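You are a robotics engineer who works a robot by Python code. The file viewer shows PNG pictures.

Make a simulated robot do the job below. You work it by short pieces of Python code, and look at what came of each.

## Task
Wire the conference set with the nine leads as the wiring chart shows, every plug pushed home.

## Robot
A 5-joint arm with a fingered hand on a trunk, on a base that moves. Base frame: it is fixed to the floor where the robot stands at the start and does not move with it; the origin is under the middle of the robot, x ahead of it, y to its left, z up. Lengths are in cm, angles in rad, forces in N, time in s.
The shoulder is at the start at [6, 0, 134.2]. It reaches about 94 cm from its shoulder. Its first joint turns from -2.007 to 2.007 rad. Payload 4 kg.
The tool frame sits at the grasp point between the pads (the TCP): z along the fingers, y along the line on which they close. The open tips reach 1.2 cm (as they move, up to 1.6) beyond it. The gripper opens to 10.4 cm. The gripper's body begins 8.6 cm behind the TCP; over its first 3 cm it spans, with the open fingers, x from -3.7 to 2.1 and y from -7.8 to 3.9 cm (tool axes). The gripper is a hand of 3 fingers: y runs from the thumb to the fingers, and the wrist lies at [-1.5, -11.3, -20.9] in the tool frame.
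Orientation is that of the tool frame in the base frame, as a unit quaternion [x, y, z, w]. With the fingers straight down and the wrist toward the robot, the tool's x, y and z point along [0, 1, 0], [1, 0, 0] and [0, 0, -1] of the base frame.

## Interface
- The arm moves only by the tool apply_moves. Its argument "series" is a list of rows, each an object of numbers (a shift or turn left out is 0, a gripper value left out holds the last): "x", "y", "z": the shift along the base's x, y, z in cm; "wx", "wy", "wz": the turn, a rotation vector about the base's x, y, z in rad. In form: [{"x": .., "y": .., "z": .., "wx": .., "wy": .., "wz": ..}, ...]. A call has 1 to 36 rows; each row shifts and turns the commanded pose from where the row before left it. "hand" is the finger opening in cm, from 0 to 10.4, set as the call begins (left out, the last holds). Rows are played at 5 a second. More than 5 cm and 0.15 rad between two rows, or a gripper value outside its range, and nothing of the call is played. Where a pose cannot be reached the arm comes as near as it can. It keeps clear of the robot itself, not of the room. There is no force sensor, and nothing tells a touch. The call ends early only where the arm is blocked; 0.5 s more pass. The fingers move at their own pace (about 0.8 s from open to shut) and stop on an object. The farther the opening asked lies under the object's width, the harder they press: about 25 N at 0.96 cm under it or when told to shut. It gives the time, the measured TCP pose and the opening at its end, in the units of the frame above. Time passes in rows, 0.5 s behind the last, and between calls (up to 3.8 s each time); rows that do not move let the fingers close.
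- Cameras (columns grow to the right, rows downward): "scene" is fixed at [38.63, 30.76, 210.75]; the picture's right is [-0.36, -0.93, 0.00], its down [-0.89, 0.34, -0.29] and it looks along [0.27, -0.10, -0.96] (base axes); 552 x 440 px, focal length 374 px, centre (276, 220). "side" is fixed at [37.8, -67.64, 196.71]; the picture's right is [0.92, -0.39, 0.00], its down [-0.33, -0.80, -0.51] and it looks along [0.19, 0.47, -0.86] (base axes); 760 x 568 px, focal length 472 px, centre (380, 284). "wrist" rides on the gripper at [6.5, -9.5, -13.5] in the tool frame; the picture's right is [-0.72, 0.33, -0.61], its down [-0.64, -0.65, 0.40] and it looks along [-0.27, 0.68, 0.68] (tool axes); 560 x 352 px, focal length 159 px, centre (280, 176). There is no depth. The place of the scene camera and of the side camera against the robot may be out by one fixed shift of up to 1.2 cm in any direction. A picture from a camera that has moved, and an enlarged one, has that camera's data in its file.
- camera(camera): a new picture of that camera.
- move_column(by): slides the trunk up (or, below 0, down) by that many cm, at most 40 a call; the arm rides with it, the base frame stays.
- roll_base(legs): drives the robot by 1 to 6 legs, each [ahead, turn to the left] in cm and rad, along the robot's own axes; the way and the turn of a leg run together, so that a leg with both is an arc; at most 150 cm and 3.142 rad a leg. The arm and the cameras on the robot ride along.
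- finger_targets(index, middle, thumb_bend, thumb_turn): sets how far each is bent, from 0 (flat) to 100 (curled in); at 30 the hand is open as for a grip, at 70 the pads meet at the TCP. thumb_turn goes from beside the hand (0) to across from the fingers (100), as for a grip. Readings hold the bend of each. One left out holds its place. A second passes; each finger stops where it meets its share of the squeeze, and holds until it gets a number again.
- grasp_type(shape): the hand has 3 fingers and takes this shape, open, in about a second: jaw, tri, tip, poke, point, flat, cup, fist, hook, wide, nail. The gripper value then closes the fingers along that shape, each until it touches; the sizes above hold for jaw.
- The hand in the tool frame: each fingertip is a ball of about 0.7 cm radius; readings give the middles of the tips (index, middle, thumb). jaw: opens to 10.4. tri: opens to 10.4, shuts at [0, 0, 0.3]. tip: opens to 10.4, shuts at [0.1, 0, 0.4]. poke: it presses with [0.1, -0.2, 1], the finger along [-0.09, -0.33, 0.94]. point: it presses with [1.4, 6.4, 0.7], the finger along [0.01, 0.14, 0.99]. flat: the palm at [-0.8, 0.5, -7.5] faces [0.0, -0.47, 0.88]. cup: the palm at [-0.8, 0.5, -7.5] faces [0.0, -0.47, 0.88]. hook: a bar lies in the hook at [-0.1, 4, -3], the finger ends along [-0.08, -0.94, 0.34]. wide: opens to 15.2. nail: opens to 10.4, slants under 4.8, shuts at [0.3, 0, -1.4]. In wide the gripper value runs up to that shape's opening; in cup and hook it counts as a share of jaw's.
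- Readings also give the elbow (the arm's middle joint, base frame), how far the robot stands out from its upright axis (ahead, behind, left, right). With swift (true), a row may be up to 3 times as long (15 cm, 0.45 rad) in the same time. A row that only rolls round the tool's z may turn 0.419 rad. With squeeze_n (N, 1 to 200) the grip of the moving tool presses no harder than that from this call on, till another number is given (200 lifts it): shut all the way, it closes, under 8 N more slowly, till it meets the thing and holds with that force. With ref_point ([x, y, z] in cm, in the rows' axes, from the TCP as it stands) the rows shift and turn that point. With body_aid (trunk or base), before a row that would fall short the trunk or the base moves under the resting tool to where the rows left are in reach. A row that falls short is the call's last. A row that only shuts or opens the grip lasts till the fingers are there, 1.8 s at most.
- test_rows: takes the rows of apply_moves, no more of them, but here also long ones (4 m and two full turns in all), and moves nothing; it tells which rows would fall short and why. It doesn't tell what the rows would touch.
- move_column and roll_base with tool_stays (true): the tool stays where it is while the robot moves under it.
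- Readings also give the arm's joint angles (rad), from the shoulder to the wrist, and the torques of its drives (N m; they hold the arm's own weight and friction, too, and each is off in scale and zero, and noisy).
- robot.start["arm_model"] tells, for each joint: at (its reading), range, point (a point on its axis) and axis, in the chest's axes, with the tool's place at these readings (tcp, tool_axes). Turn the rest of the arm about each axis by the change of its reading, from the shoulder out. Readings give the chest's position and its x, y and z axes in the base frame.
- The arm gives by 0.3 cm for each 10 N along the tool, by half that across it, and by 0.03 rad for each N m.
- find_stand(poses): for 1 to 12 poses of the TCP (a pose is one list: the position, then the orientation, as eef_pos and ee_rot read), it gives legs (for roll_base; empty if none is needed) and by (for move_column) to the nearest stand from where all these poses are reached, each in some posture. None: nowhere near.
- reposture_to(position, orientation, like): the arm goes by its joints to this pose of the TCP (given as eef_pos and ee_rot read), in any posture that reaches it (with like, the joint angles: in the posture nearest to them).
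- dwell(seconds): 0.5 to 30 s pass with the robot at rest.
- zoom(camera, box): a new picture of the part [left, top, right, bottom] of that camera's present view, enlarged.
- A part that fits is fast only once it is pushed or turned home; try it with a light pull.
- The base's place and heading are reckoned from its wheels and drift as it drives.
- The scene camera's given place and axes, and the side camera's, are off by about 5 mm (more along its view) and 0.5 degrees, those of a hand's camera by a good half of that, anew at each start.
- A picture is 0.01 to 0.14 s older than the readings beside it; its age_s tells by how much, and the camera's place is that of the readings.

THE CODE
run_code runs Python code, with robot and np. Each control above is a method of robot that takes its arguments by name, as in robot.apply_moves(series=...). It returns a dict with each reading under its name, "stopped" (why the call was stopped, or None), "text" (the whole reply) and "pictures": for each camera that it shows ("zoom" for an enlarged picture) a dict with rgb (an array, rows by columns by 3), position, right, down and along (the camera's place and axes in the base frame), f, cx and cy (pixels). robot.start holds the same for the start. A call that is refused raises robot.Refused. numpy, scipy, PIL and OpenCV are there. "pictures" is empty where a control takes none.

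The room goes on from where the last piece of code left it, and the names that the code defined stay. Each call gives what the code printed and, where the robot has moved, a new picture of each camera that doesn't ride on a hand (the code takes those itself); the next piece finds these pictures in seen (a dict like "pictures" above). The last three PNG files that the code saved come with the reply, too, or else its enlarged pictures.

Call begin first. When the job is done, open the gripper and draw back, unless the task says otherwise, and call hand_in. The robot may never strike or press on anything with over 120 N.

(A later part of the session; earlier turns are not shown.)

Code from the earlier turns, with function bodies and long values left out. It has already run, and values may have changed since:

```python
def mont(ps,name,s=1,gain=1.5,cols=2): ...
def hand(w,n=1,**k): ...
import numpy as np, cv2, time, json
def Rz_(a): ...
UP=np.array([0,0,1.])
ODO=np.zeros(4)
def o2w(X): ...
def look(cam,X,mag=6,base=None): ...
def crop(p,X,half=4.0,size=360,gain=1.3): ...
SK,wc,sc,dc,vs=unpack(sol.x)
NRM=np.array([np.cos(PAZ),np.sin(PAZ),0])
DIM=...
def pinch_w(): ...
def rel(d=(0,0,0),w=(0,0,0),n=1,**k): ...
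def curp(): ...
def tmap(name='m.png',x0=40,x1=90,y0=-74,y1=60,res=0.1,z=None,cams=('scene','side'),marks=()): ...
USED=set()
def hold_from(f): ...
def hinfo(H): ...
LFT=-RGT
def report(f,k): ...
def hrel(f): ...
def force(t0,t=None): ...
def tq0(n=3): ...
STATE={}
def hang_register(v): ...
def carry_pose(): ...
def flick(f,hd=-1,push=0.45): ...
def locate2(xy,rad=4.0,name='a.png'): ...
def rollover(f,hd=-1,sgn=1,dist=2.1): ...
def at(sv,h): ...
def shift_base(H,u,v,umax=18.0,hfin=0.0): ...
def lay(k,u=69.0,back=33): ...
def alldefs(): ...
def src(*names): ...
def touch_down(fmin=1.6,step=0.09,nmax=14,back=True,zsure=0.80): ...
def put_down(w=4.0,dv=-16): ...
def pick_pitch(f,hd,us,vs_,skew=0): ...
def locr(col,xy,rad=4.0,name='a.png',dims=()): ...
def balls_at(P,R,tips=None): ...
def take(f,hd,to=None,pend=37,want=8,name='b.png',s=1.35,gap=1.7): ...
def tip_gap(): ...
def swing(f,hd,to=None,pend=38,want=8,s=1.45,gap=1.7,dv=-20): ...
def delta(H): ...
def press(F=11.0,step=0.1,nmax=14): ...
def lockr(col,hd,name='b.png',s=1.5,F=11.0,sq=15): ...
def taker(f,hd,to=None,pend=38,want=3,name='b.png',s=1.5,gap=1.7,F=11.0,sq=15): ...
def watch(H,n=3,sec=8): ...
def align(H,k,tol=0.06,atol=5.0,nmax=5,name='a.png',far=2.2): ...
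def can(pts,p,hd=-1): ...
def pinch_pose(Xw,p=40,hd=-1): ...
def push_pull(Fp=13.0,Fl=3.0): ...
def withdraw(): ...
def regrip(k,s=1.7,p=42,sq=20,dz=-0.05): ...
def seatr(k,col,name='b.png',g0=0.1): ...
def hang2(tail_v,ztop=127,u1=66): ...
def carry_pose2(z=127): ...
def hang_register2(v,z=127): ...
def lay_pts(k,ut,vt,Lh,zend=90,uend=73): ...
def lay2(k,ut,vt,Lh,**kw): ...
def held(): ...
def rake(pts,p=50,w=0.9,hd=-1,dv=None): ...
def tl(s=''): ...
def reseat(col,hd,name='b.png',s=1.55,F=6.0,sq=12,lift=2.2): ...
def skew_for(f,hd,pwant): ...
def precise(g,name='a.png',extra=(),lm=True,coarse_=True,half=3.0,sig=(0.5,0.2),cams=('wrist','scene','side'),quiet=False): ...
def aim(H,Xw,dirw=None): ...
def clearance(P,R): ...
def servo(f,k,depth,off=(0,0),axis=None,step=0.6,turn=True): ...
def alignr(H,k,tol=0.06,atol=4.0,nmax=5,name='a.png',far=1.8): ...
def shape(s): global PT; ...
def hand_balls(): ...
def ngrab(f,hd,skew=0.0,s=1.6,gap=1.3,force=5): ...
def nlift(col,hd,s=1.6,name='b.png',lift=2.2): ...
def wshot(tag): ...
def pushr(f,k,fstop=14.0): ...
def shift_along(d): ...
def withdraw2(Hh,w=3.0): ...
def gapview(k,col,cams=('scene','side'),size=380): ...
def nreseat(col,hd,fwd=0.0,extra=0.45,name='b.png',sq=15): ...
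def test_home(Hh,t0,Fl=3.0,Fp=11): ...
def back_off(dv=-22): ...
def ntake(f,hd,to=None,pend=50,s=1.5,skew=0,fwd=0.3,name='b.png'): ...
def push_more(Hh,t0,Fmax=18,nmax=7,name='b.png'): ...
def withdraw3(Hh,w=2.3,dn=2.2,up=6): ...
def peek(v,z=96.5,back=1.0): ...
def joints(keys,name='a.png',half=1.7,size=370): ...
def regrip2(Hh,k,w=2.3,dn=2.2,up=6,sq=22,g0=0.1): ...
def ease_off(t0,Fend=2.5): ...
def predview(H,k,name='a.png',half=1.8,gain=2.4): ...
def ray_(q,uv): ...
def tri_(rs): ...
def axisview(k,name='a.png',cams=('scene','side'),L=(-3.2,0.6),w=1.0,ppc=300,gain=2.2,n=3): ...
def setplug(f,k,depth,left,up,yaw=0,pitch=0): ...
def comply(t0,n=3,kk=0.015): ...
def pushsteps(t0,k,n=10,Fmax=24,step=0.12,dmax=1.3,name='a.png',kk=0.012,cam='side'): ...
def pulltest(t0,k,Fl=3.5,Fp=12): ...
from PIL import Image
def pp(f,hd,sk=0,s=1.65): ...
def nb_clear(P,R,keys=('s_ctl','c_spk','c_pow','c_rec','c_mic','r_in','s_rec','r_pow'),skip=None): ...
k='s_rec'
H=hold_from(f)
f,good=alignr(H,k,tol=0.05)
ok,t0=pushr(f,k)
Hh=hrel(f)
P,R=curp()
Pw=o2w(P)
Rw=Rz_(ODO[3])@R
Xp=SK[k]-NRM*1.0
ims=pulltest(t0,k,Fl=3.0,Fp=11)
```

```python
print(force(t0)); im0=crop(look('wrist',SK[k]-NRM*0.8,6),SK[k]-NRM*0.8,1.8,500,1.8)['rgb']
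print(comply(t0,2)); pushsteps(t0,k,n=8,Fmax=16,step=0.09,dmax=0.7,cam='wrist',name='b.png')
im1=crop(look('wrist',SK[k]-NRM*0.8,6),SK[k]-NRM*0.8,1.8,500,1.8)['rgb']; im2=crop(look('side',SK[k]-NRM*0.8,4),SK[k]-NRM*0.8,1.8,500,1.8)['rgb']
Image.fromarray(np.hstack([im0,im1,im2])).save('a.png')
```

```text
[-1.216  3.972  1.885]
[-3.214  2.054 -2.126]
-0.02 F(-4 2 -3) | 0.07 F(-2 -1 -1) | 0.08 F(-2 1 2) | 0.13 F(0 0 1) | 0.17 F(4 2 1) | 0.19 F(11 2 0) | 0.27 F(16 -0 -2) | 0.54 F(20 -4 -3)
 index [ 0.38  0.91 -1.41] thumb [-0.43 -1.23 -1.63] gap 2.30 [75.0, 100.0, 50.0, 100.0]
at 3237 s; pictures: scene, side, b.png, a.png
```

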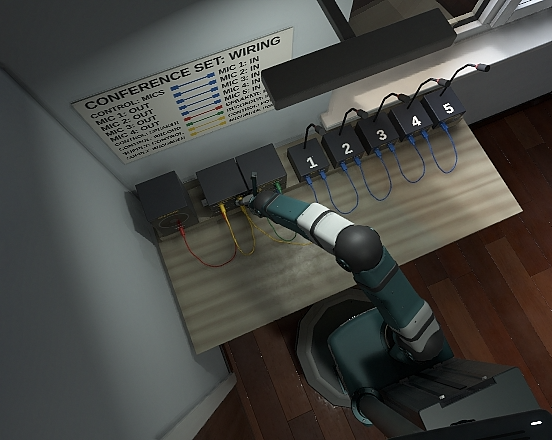

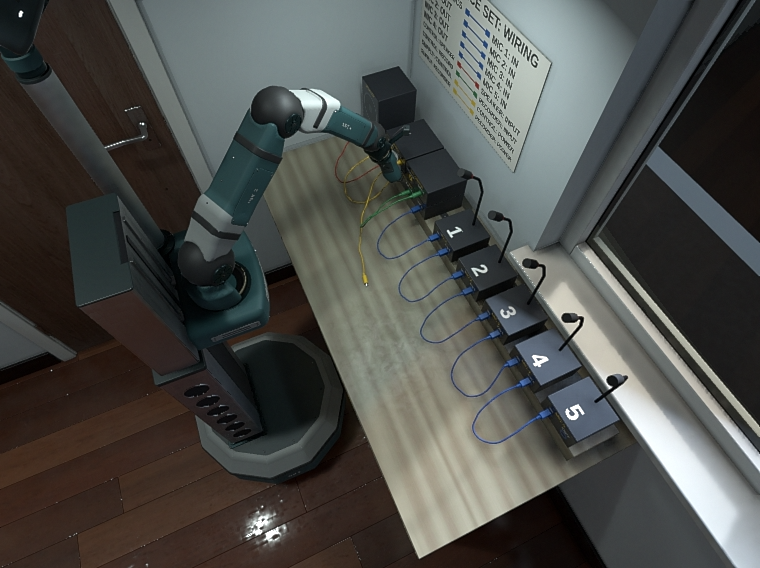

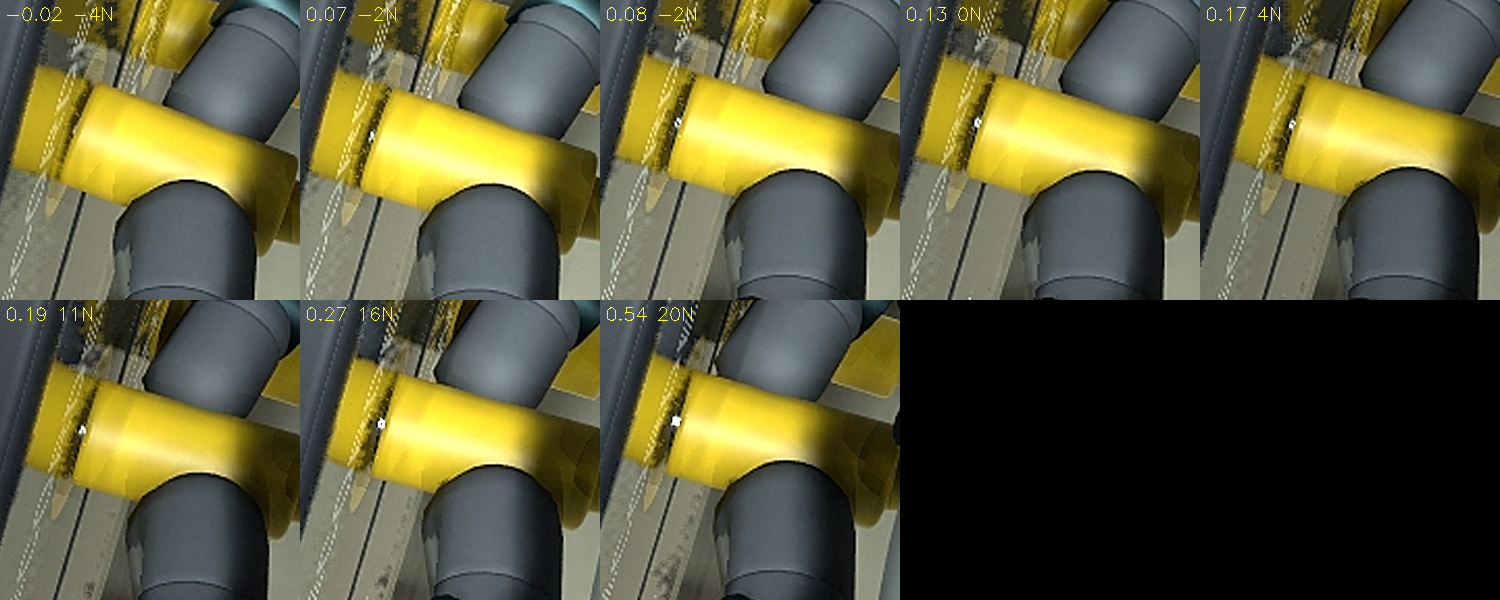

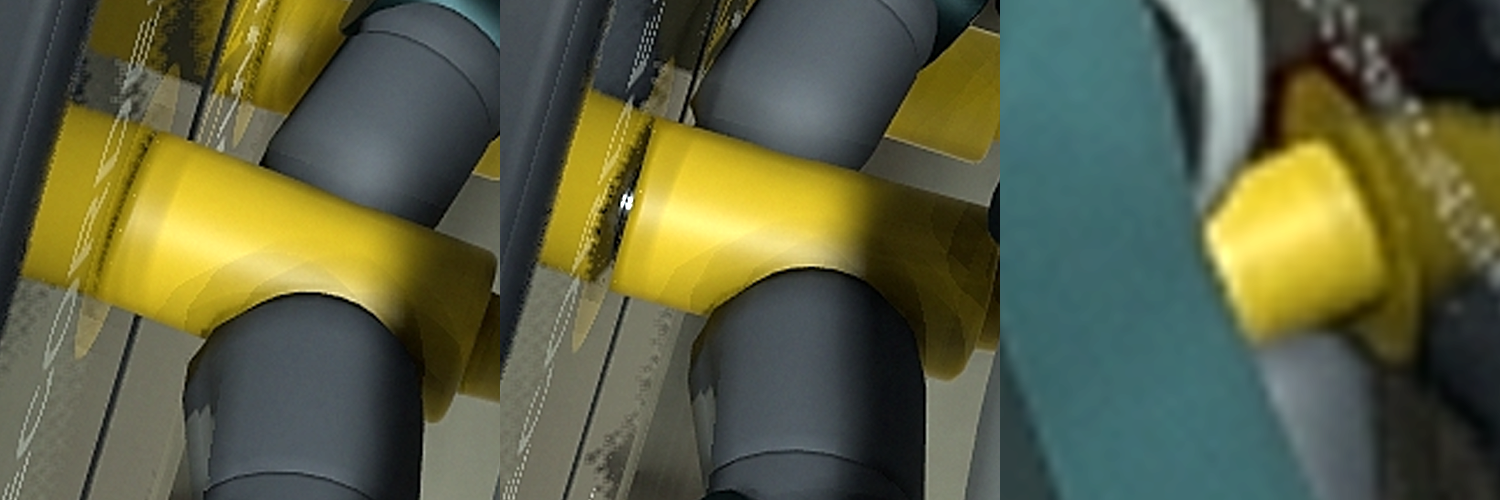

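```python
ease_off(t0,Fend=4); hand(DIM['y']['W']+0.7,squeeze_n=5); rel(n=2); tl('open')
for _ in range(2): shift_along(-0.35)
d=pinch_w()-SK[k]; print(d@NRM,d@LFT,d[2],force(t0))
g=dict(X=SK[k]-NRM*0.1,R=f['R'],col='y',d=f['d']); f2=precise(g,name=None); report(f2,k); H2=hold_from(f2); hinfo(H2); print(delta(H2))
Xp=SK[k]-NRM*1.0; mont([crop(look(c,Xp,6),Xp,2.4,600,1.8) for c in ('wrist','scene','side')],'a.png',1,1,3)
```

```text
ease 20 20 17 14 9 4
open index [ 0.28  1.72 -1.33] thumb [ 0.26 -1.73 -1.53] gap 3.46 [72.0, 92.0, 50.0, 100.0]
-2.017426676638985 -0.21085673516753883 -0.02766938470577429 [-0.07   0.184 -0.072]
lm ['r_pow', 'r_pow*', 'r_in*', 's_ctl*', 'c_rec*'] [0.3 0.2 0.1 0.1 0.5] [-0.059 -0.017 -0.079  0.     0.    -0.001]
y X [84.573 26.906 91.651] az/pitch/roll deg [ 0.7 -2.7 53.8] sd [0.3   0.057 0.098 0.01  0.052 0.035] rms [ 0.32 -1.    0.67] n [6, 0, 4]
s_rec: tip depth 1.49 left -0.024 up -0.044 | yaw -1.3 pitch -2.7 roll 53.8 | body gap -0.59
in hand: X [ 2.501 -0.415  0.068] p 58.7 skew -0.7 roll 0.9
(0.12, 2.69)
at 3242 s; pictures: scene, side, a.png
```

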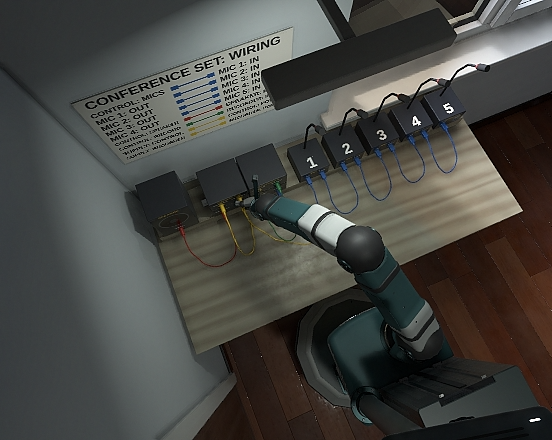

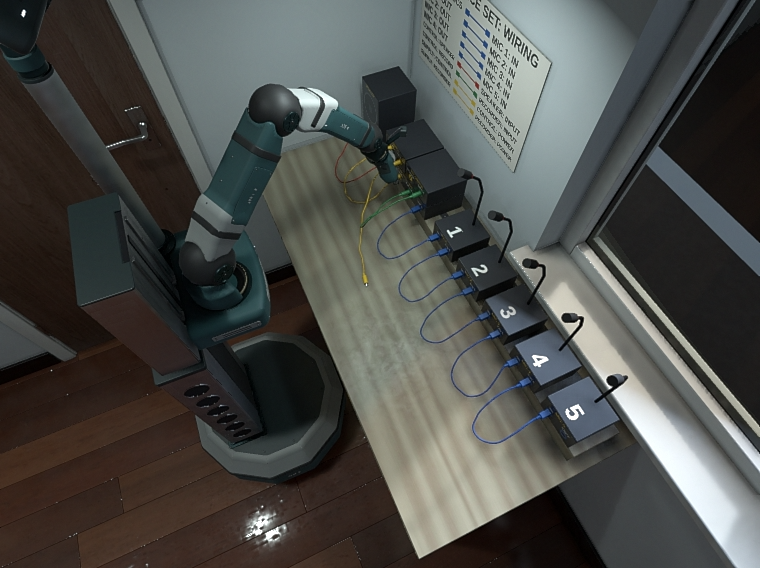

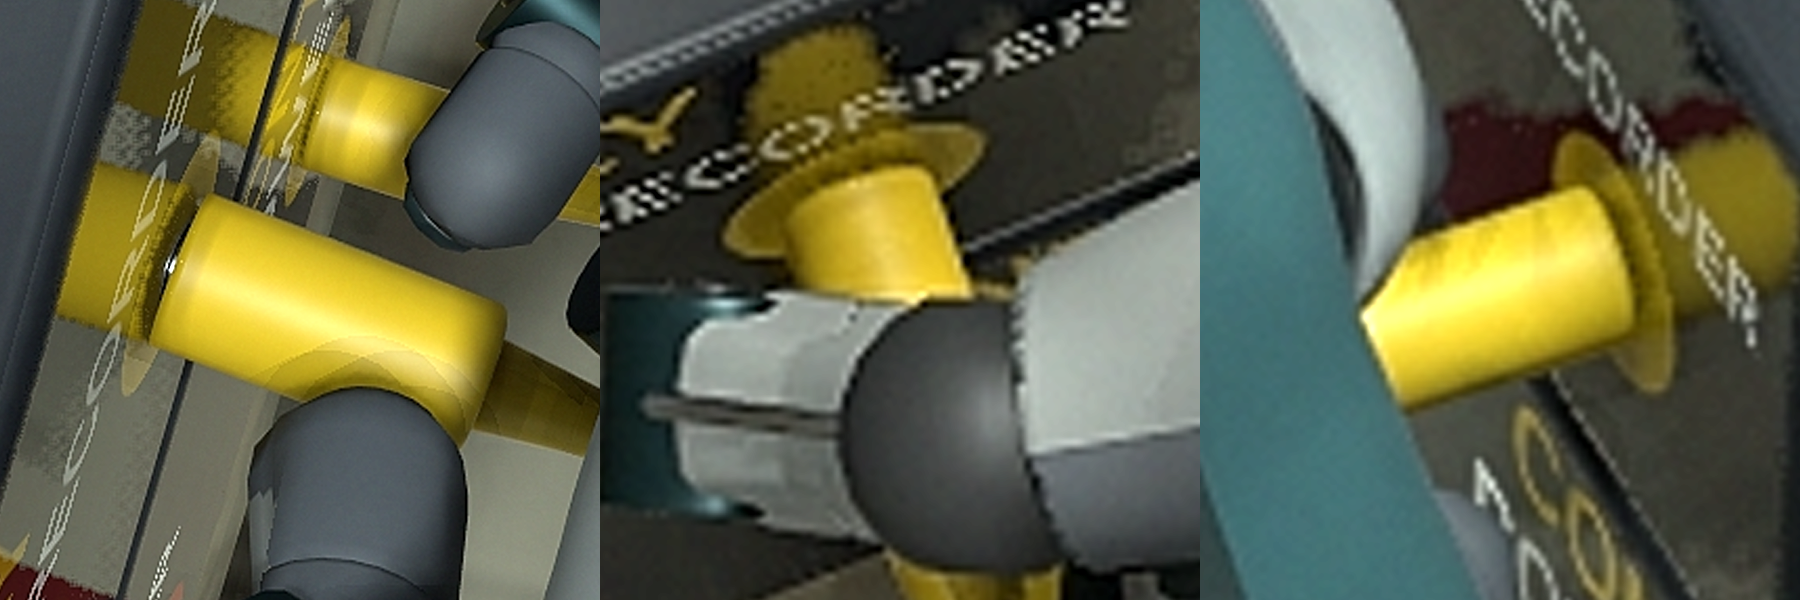

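```python
STATE.update(X=SK[k]-NRM*0.42,a=NRM.copy()); shift_along(0); shift_along(0); t0=tq0()
hand(0,squeeze_n=5); rel(n=2); tl('shut'); print(force(t0)); hand(0,squeeze_n=20); rel(n=2); tl('firm'); print(force(t0)); d=pinch_w()-SK[k]; print(d@NRM,d@LFT,d[2])
pushsteps(t0,k,n=8,Fmax=12,step=0.08,dmax=0.6,cam='wrist',name='b.png',kk=0.006)
```

```text
shut index [ 0.26  0.89 -1.36] thumb [ 0.15 -1.39 -1.58] gap 2.29 [75.0, 98.0, 50.0, 100.0]
[ 0.681 -3.387 -1.115]
firm index [ 0.44  0.79 -1.37] thumb [ 0.21 -1.33 -1.56] gap 2.14 [75.0, 100.0, 50.0, 100.0]
[ 1.091 -2.914 -2.633]
-0.7482615475052125 -0.21063140213887296 -0.1310839660866776
0.01 F(8 -1 -5) | 0.03 F(18 -1 -5)
 index [ 0.44  0.79 -1.37] thumb [ 0.23 -1.35 -1.58] gap 2.16 [75.0, 100.0, 50.0, 100.0]
at 3250 s; pictures: scene, side, b.png
```

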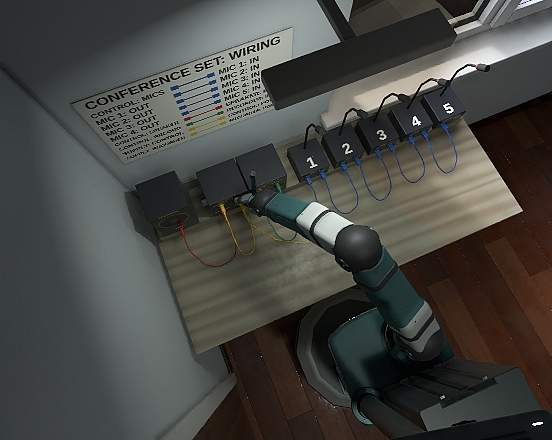

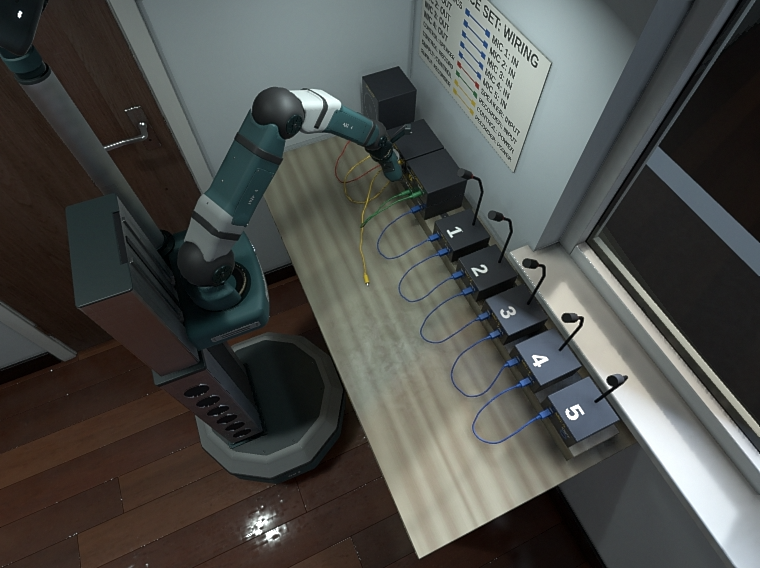

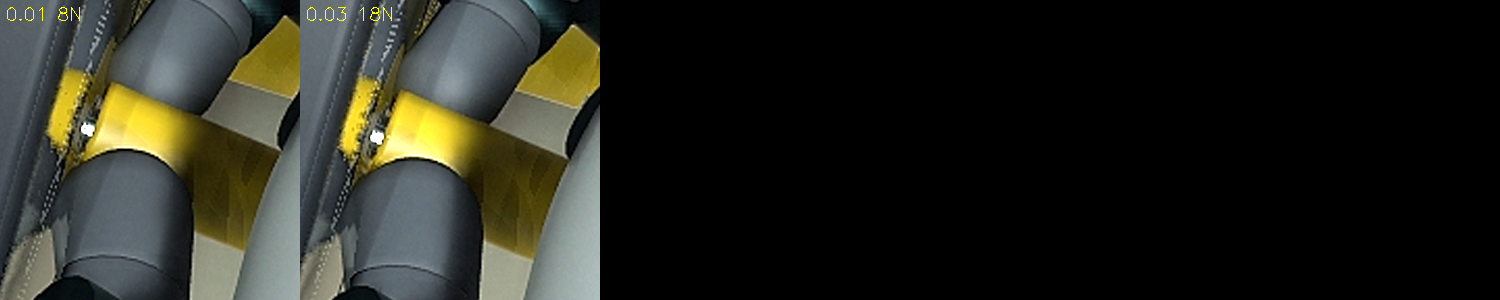

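```python
shift_along(-0.17); print(force(t0)); hand(DIM['y']['W']+0.7,squeeze_n=5); rel(n=2); tl('open')
for _ in range(3): shift_along(-0.42)
STATE['X']=STATE['X']+LFT*0.05+UP*0.08; shift_along(0); t0=tq0()
d=pinch_w()-SK[k]; print(d@NRM,d@LFT,d[2])
Xp=SK[k]-NRM*1.0; mont([crop(look(c,Xp,6),Xp,2.4,600,1.8) for c in ('wrist','scene','side')],'a.png',1,1,3)
```

```text
[21.153 -1.338 -3.186]
open index [ 0.31  1.44 -1.53] thumb [-0.07 -1.63 -1.66] gap 3.10 [74.0, 97.0, 50.0, 100.0]
-1.710258807180433 -0.059690615299319655 -0.23539696077413907
at 3256 s; pictures: scene, side, a.png
```

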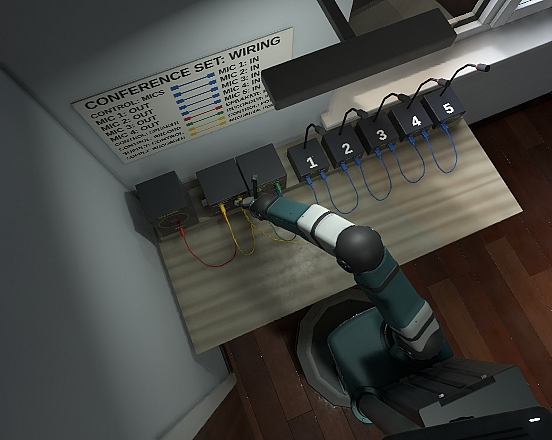

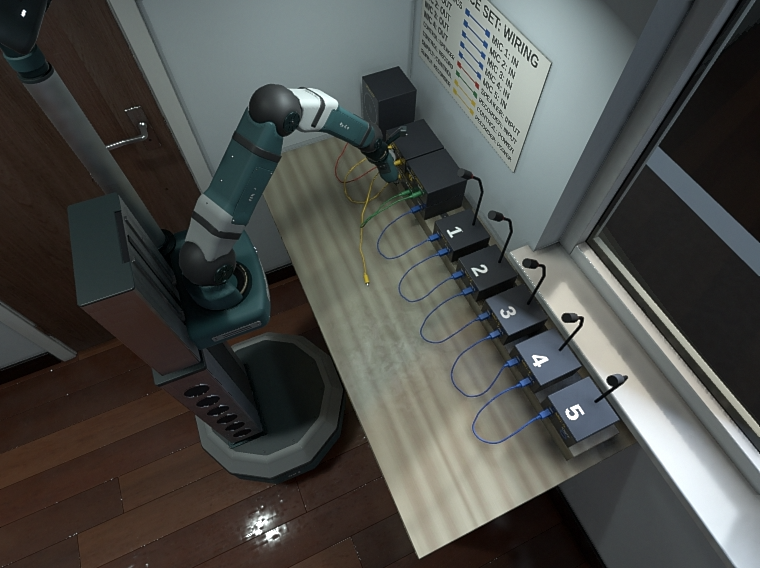

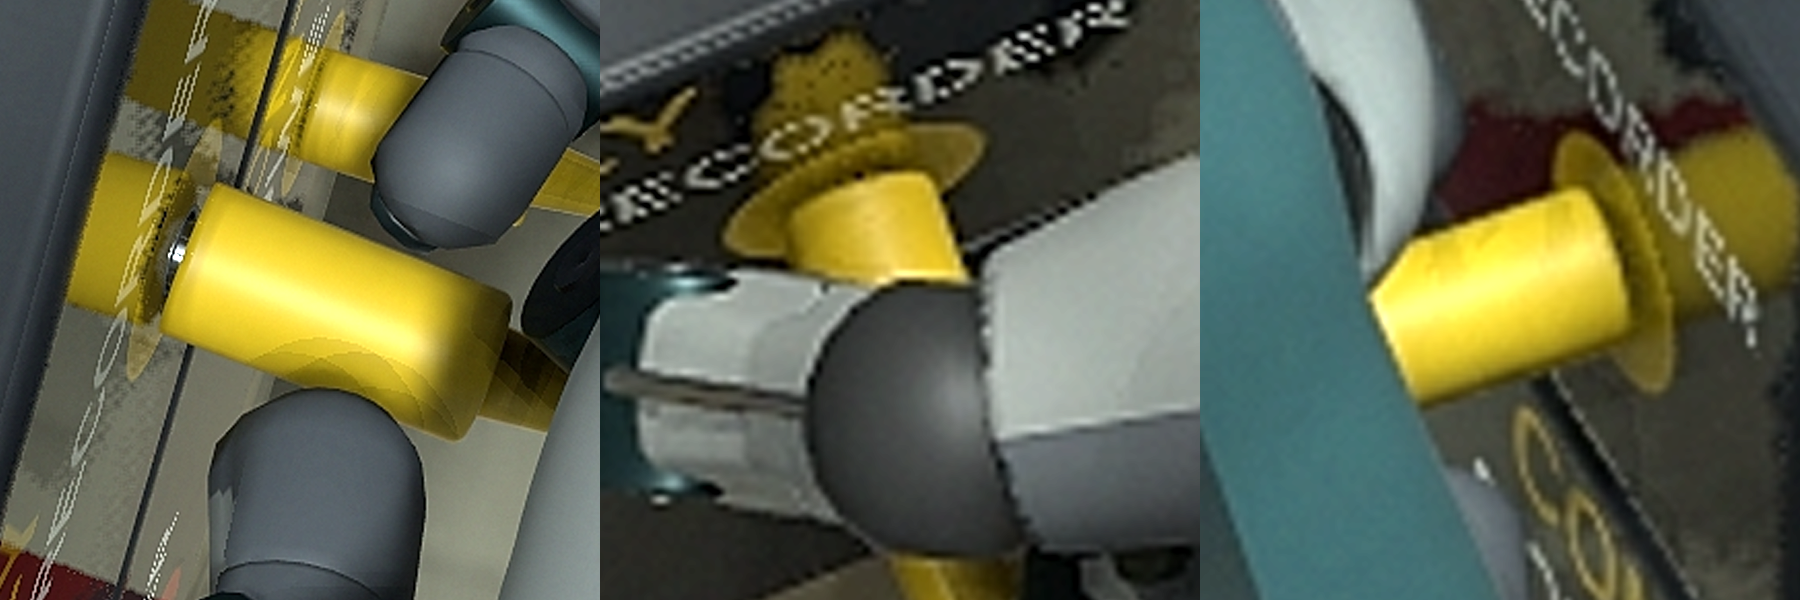

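```python
STATE['X']=STATE['X']+UP*0.05; shift_along(-0.3); shift_along(0); t0=tq0()
hand(0,squeeze_n=5); rel(n=2); tl('shut'); print(force(t0)); hand(0,squeeze_n=22); rel(n=2); tl('firm'); print(force(t0)); d=pinch_w()-SK[k]; print(d@NRM,d@LFT,d[2])
print(comply(t0,2,kk=0.01))
pushsteps(t0,k,n=9,Fmax=13,step=0.08,dmax=0.6,cam='wrist',name='b.png',kk=0.006)
```

```text
shut index [ 0.28  0.96 -1.41] thumb [ 0.35 -1.28 -1.6 ] gap 2.25 [74.0, 99.0, 50.0, 100.0]
[ 0.4    1.337 -0.038]
firm index [ 0.39  1.02 -1.25] thumb [ 0.21 -1.21 -1.6 ] gap 2.26 [75.0, 100.0, 50.0, 100.0]
[-2.083  1.918 -0.167]
-1.9709988470546915 0.037874248250737146 0.08695153419890289
[-2.083  1.918 -0.167]
0.00 F(-1 3 -2) | 0.00 F(-3 0 -2) | -0.01 F(-1 -1 -5) | -0.06 F(5 -2 -4) | 0.05 F(8 -2 -2) | 0.20 F(14 2 1)
 index [ 0.49  0.96 -1.43] thumb [ 0.1  -1.25 -1.62] gap 2.25 [75.0, 100.0, 50.0, 100.0]
at 3264 s; pictures: scene, side, b.png
```

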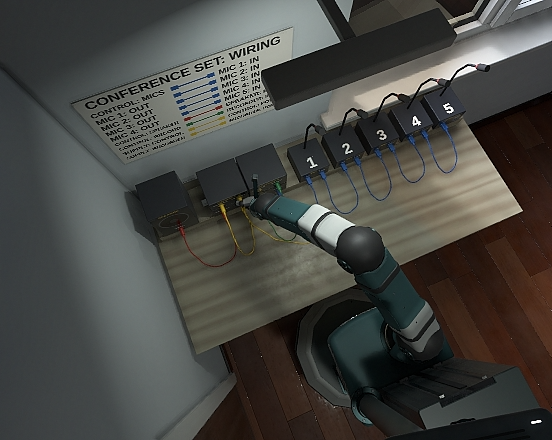

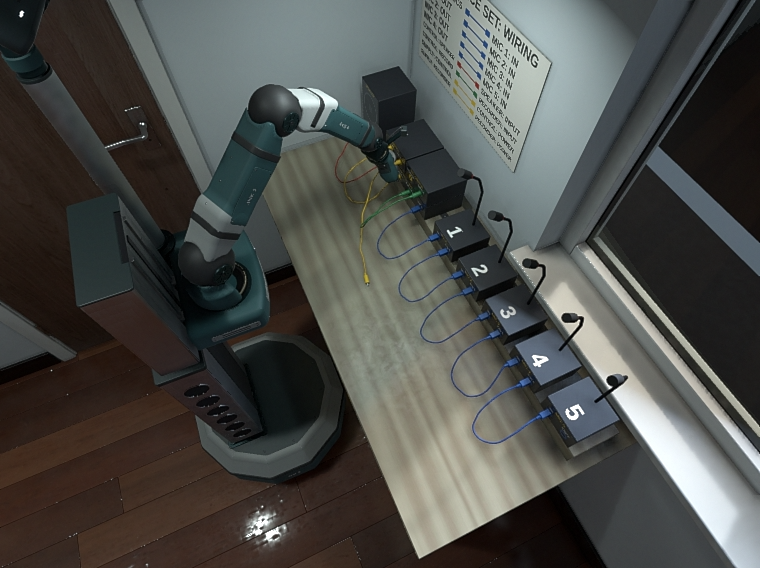

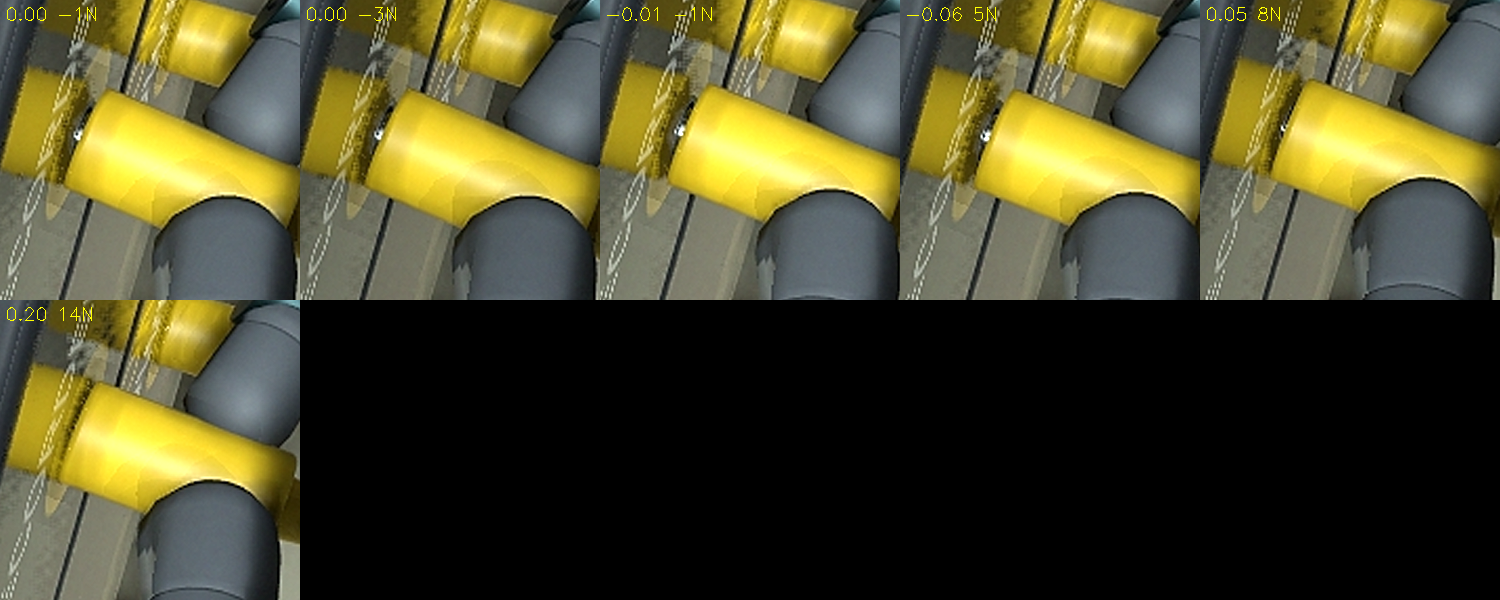

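```python
STATE['X']=STATE['X']-LFT*0.05-UP*0.04
pushsteps(t0,k,n=2,Fmax=15,step=0.05,dmax=0.6,cam='wrist',name='b.png',kk=0.0)
Xp=SK[k]-NRM*0.8; mont([crop(look(c,Xp,6),Xp,1.8,600,1.8) for c in ('wrist','scene','side')],'a.png',1,1,3)
```

```text
-0.01 F(16 4 4)
 index [ 0.49  0.96 -1.43] thumb [ 0.1  -1.25 -1.62] gap 2.25 [75.0, 100.0, 50.0, 100.0]
at 3264 s; pictures: scene, side, b.png, a.png
```

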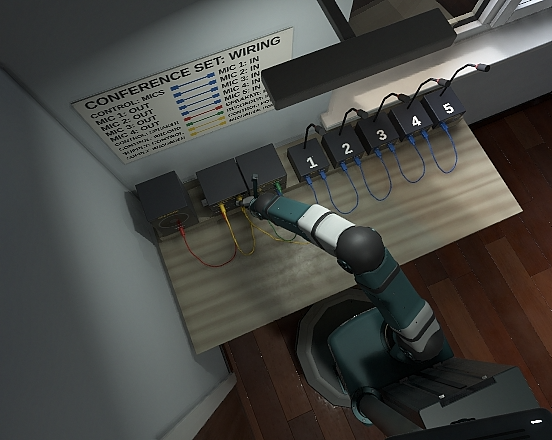

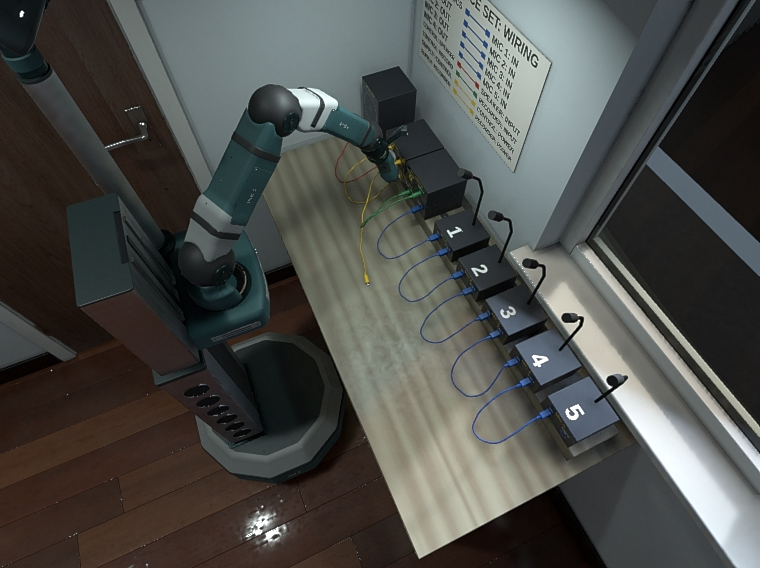

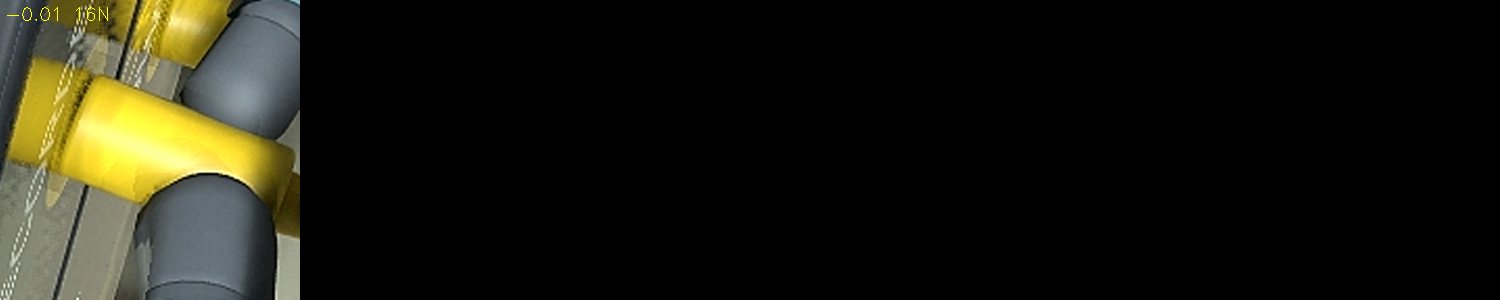

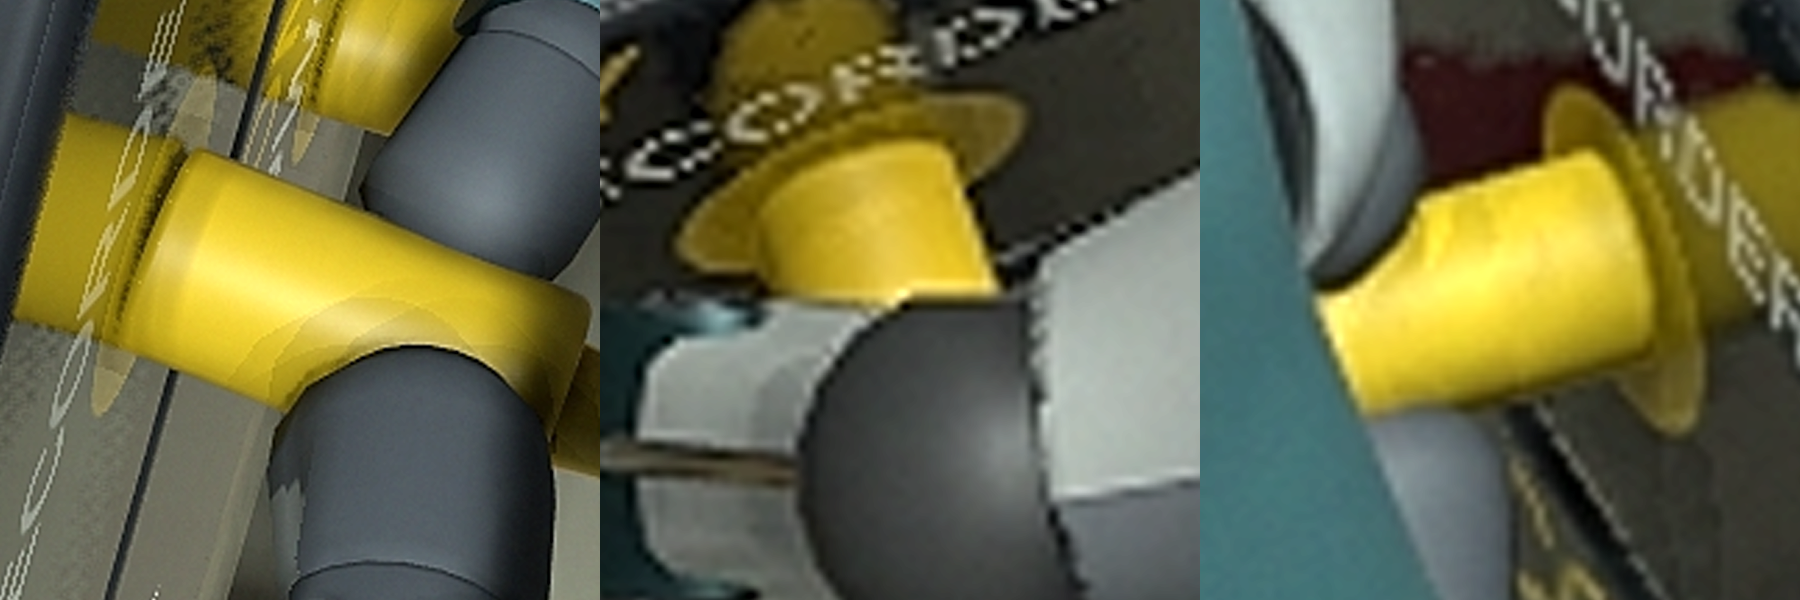

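```python
ims=[]; Xp=SK[k]-NRM*0.8
for i in range(3):
    STATE['X']=STATE['X']-LFT*0.04-UP*0.04; shift_along(0); F=force(t0); print(F)
    im=crop(look('wrist',Xp,6),Xp,1.6,500,1.8)['rgb'].copy(); ims.append(im)
    if F[1]+F[2]<1: break
Image.fromarray(np.hstack(ims)).save('a.png')
```

```text
[20.363  2.728  0.656]
[19.52   4.214 -1.686]
[17.696 -0.04  -0.609]
at 3266 s; pictures: scene, side, a.png
```

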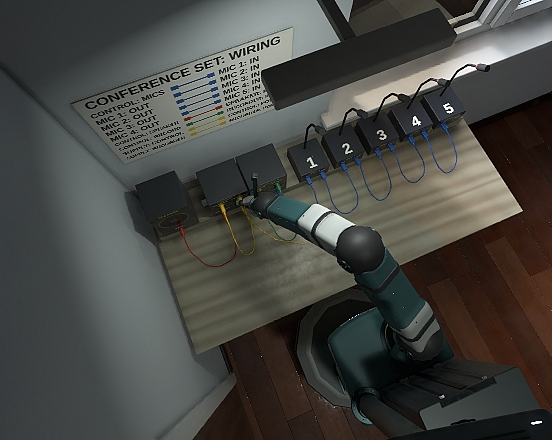

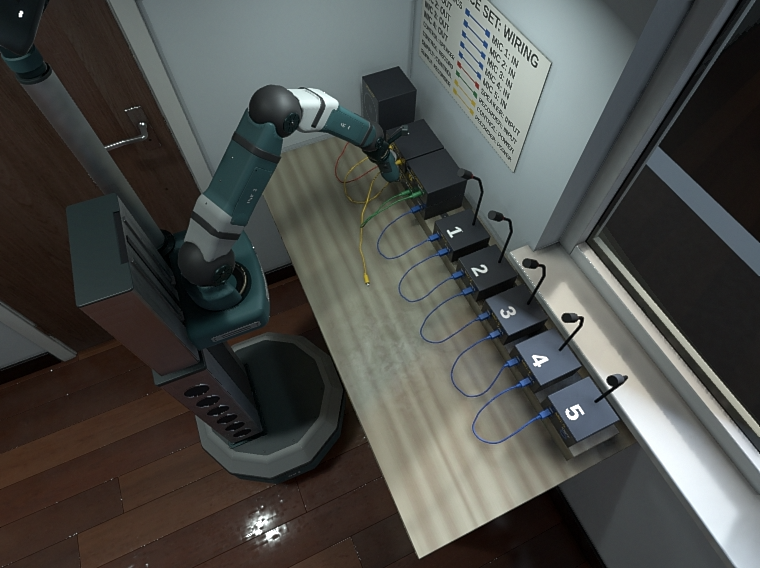

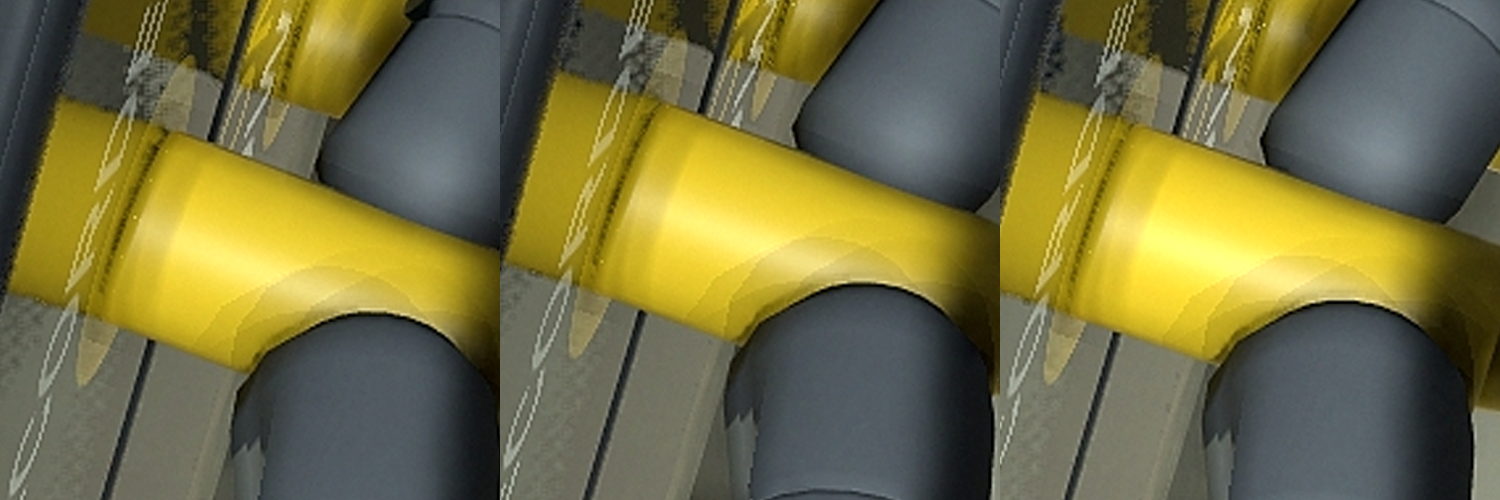

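```python
shift_along(-0.1); print(force(t0)); shift_along(-0.1); print(force(t0)); hand(DIM['y']['W']+0.9,squeeze_n=5); rel(n=2); tl('open')
Xp=SK[k]-NRM*0.8; mont([crop(look(c,Xp,6),Xp,2.0,600,1.8) for c in ('wrist','scene','side')],'a.png',1,1,3); d=pinch_w()-SK[k]; print(d@NRM,d@LFT,d[2])
```

```text
[15.159  0.454 -2.046]
[10.626 -0.282 -6.581]
open index [ 0.26  1.85 -1.43] thumb [ 0.24 -1.9  -1.54] gap 3.75 [72.0, 93.0, 50.0, 100.0]
-1.2464401949210424 -0.15621468672092326 -0.15605806502628639
at 3268 s; pictures: scene, side, a.png
```

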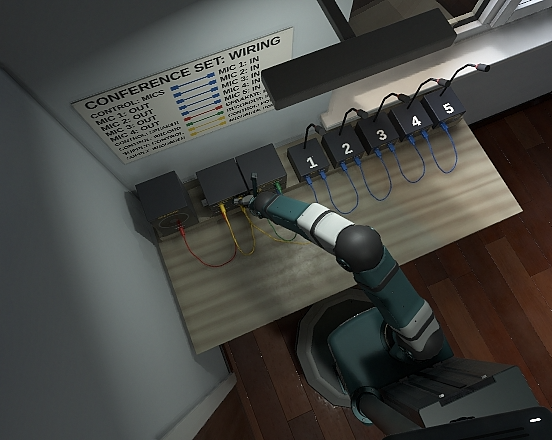

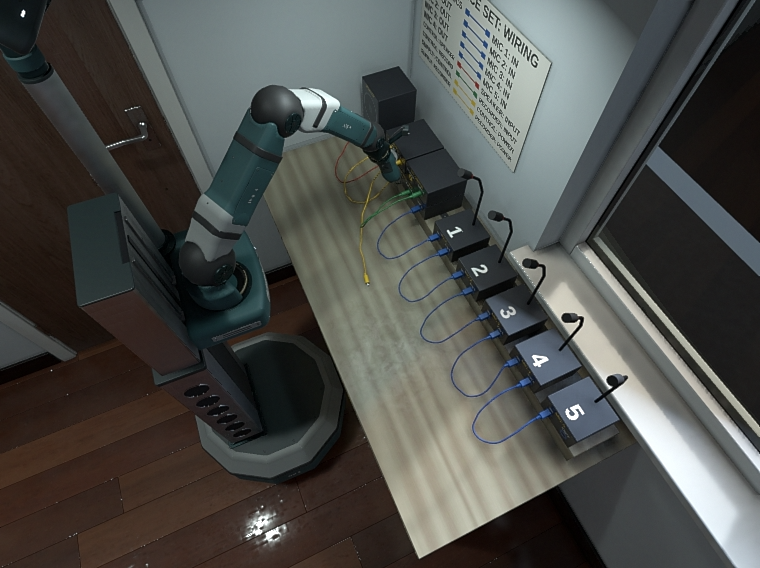

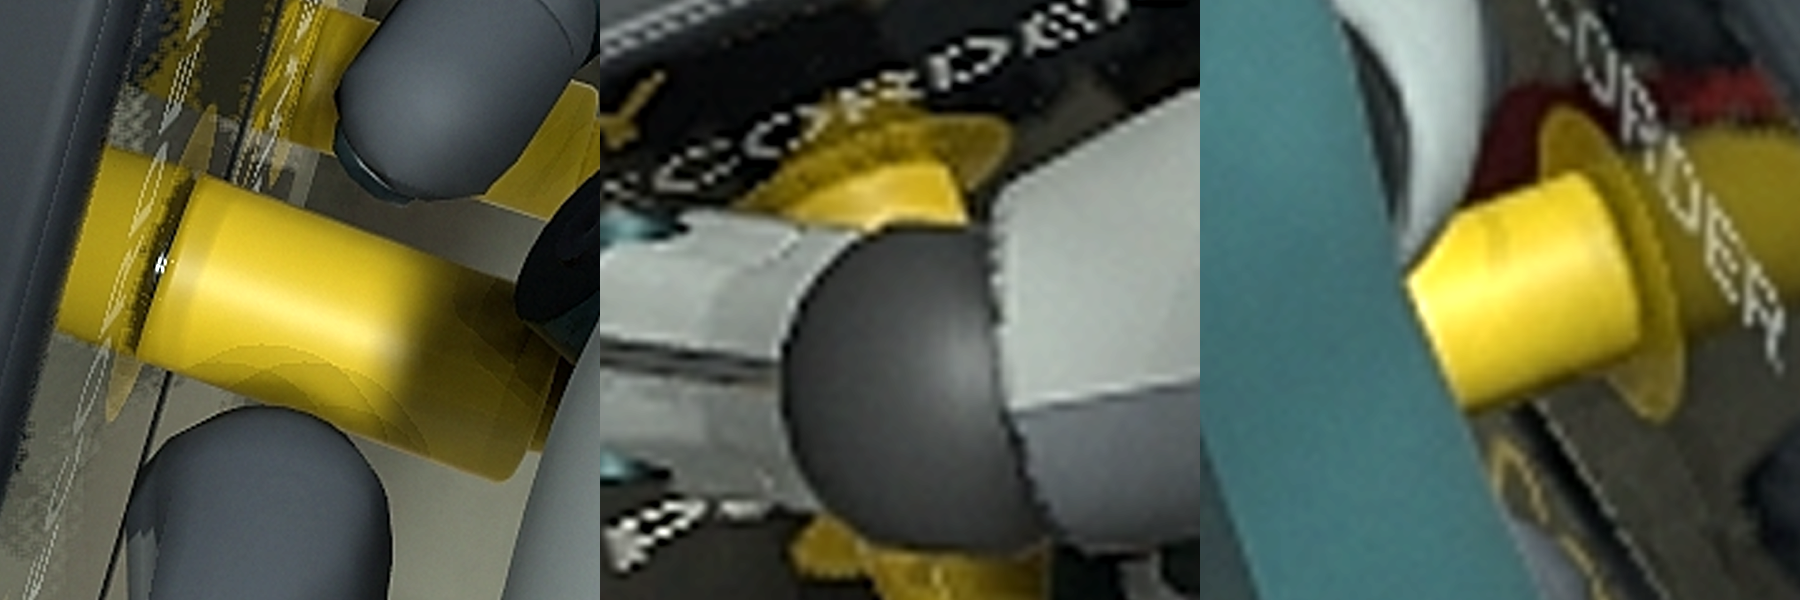

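```python
shift_along(-0.5); withdraw3(H,w=2.6,dn=2.5); USED.add(k); back_off(-25)
ims=gapview('s_rec','y',size=300)+gapview('s_ctl','y',size=300)+gapview('c_pow','y',size=300); Image.fromarray(np.hstack(ims)).save('a.png')
tmap('m.png',44,90,-15,45,0.06)
```

```text
s_rec gap [(0.14, 0.24), (0.13, 0.69)]
s_ctl gap [(0.03, 0.52), (0.03, 0.79)]
c_pow gap [(0.09, 0.66), (0.08, 0.54)]
at 3281 s; pictures: scene, side, a.png, m.png
```

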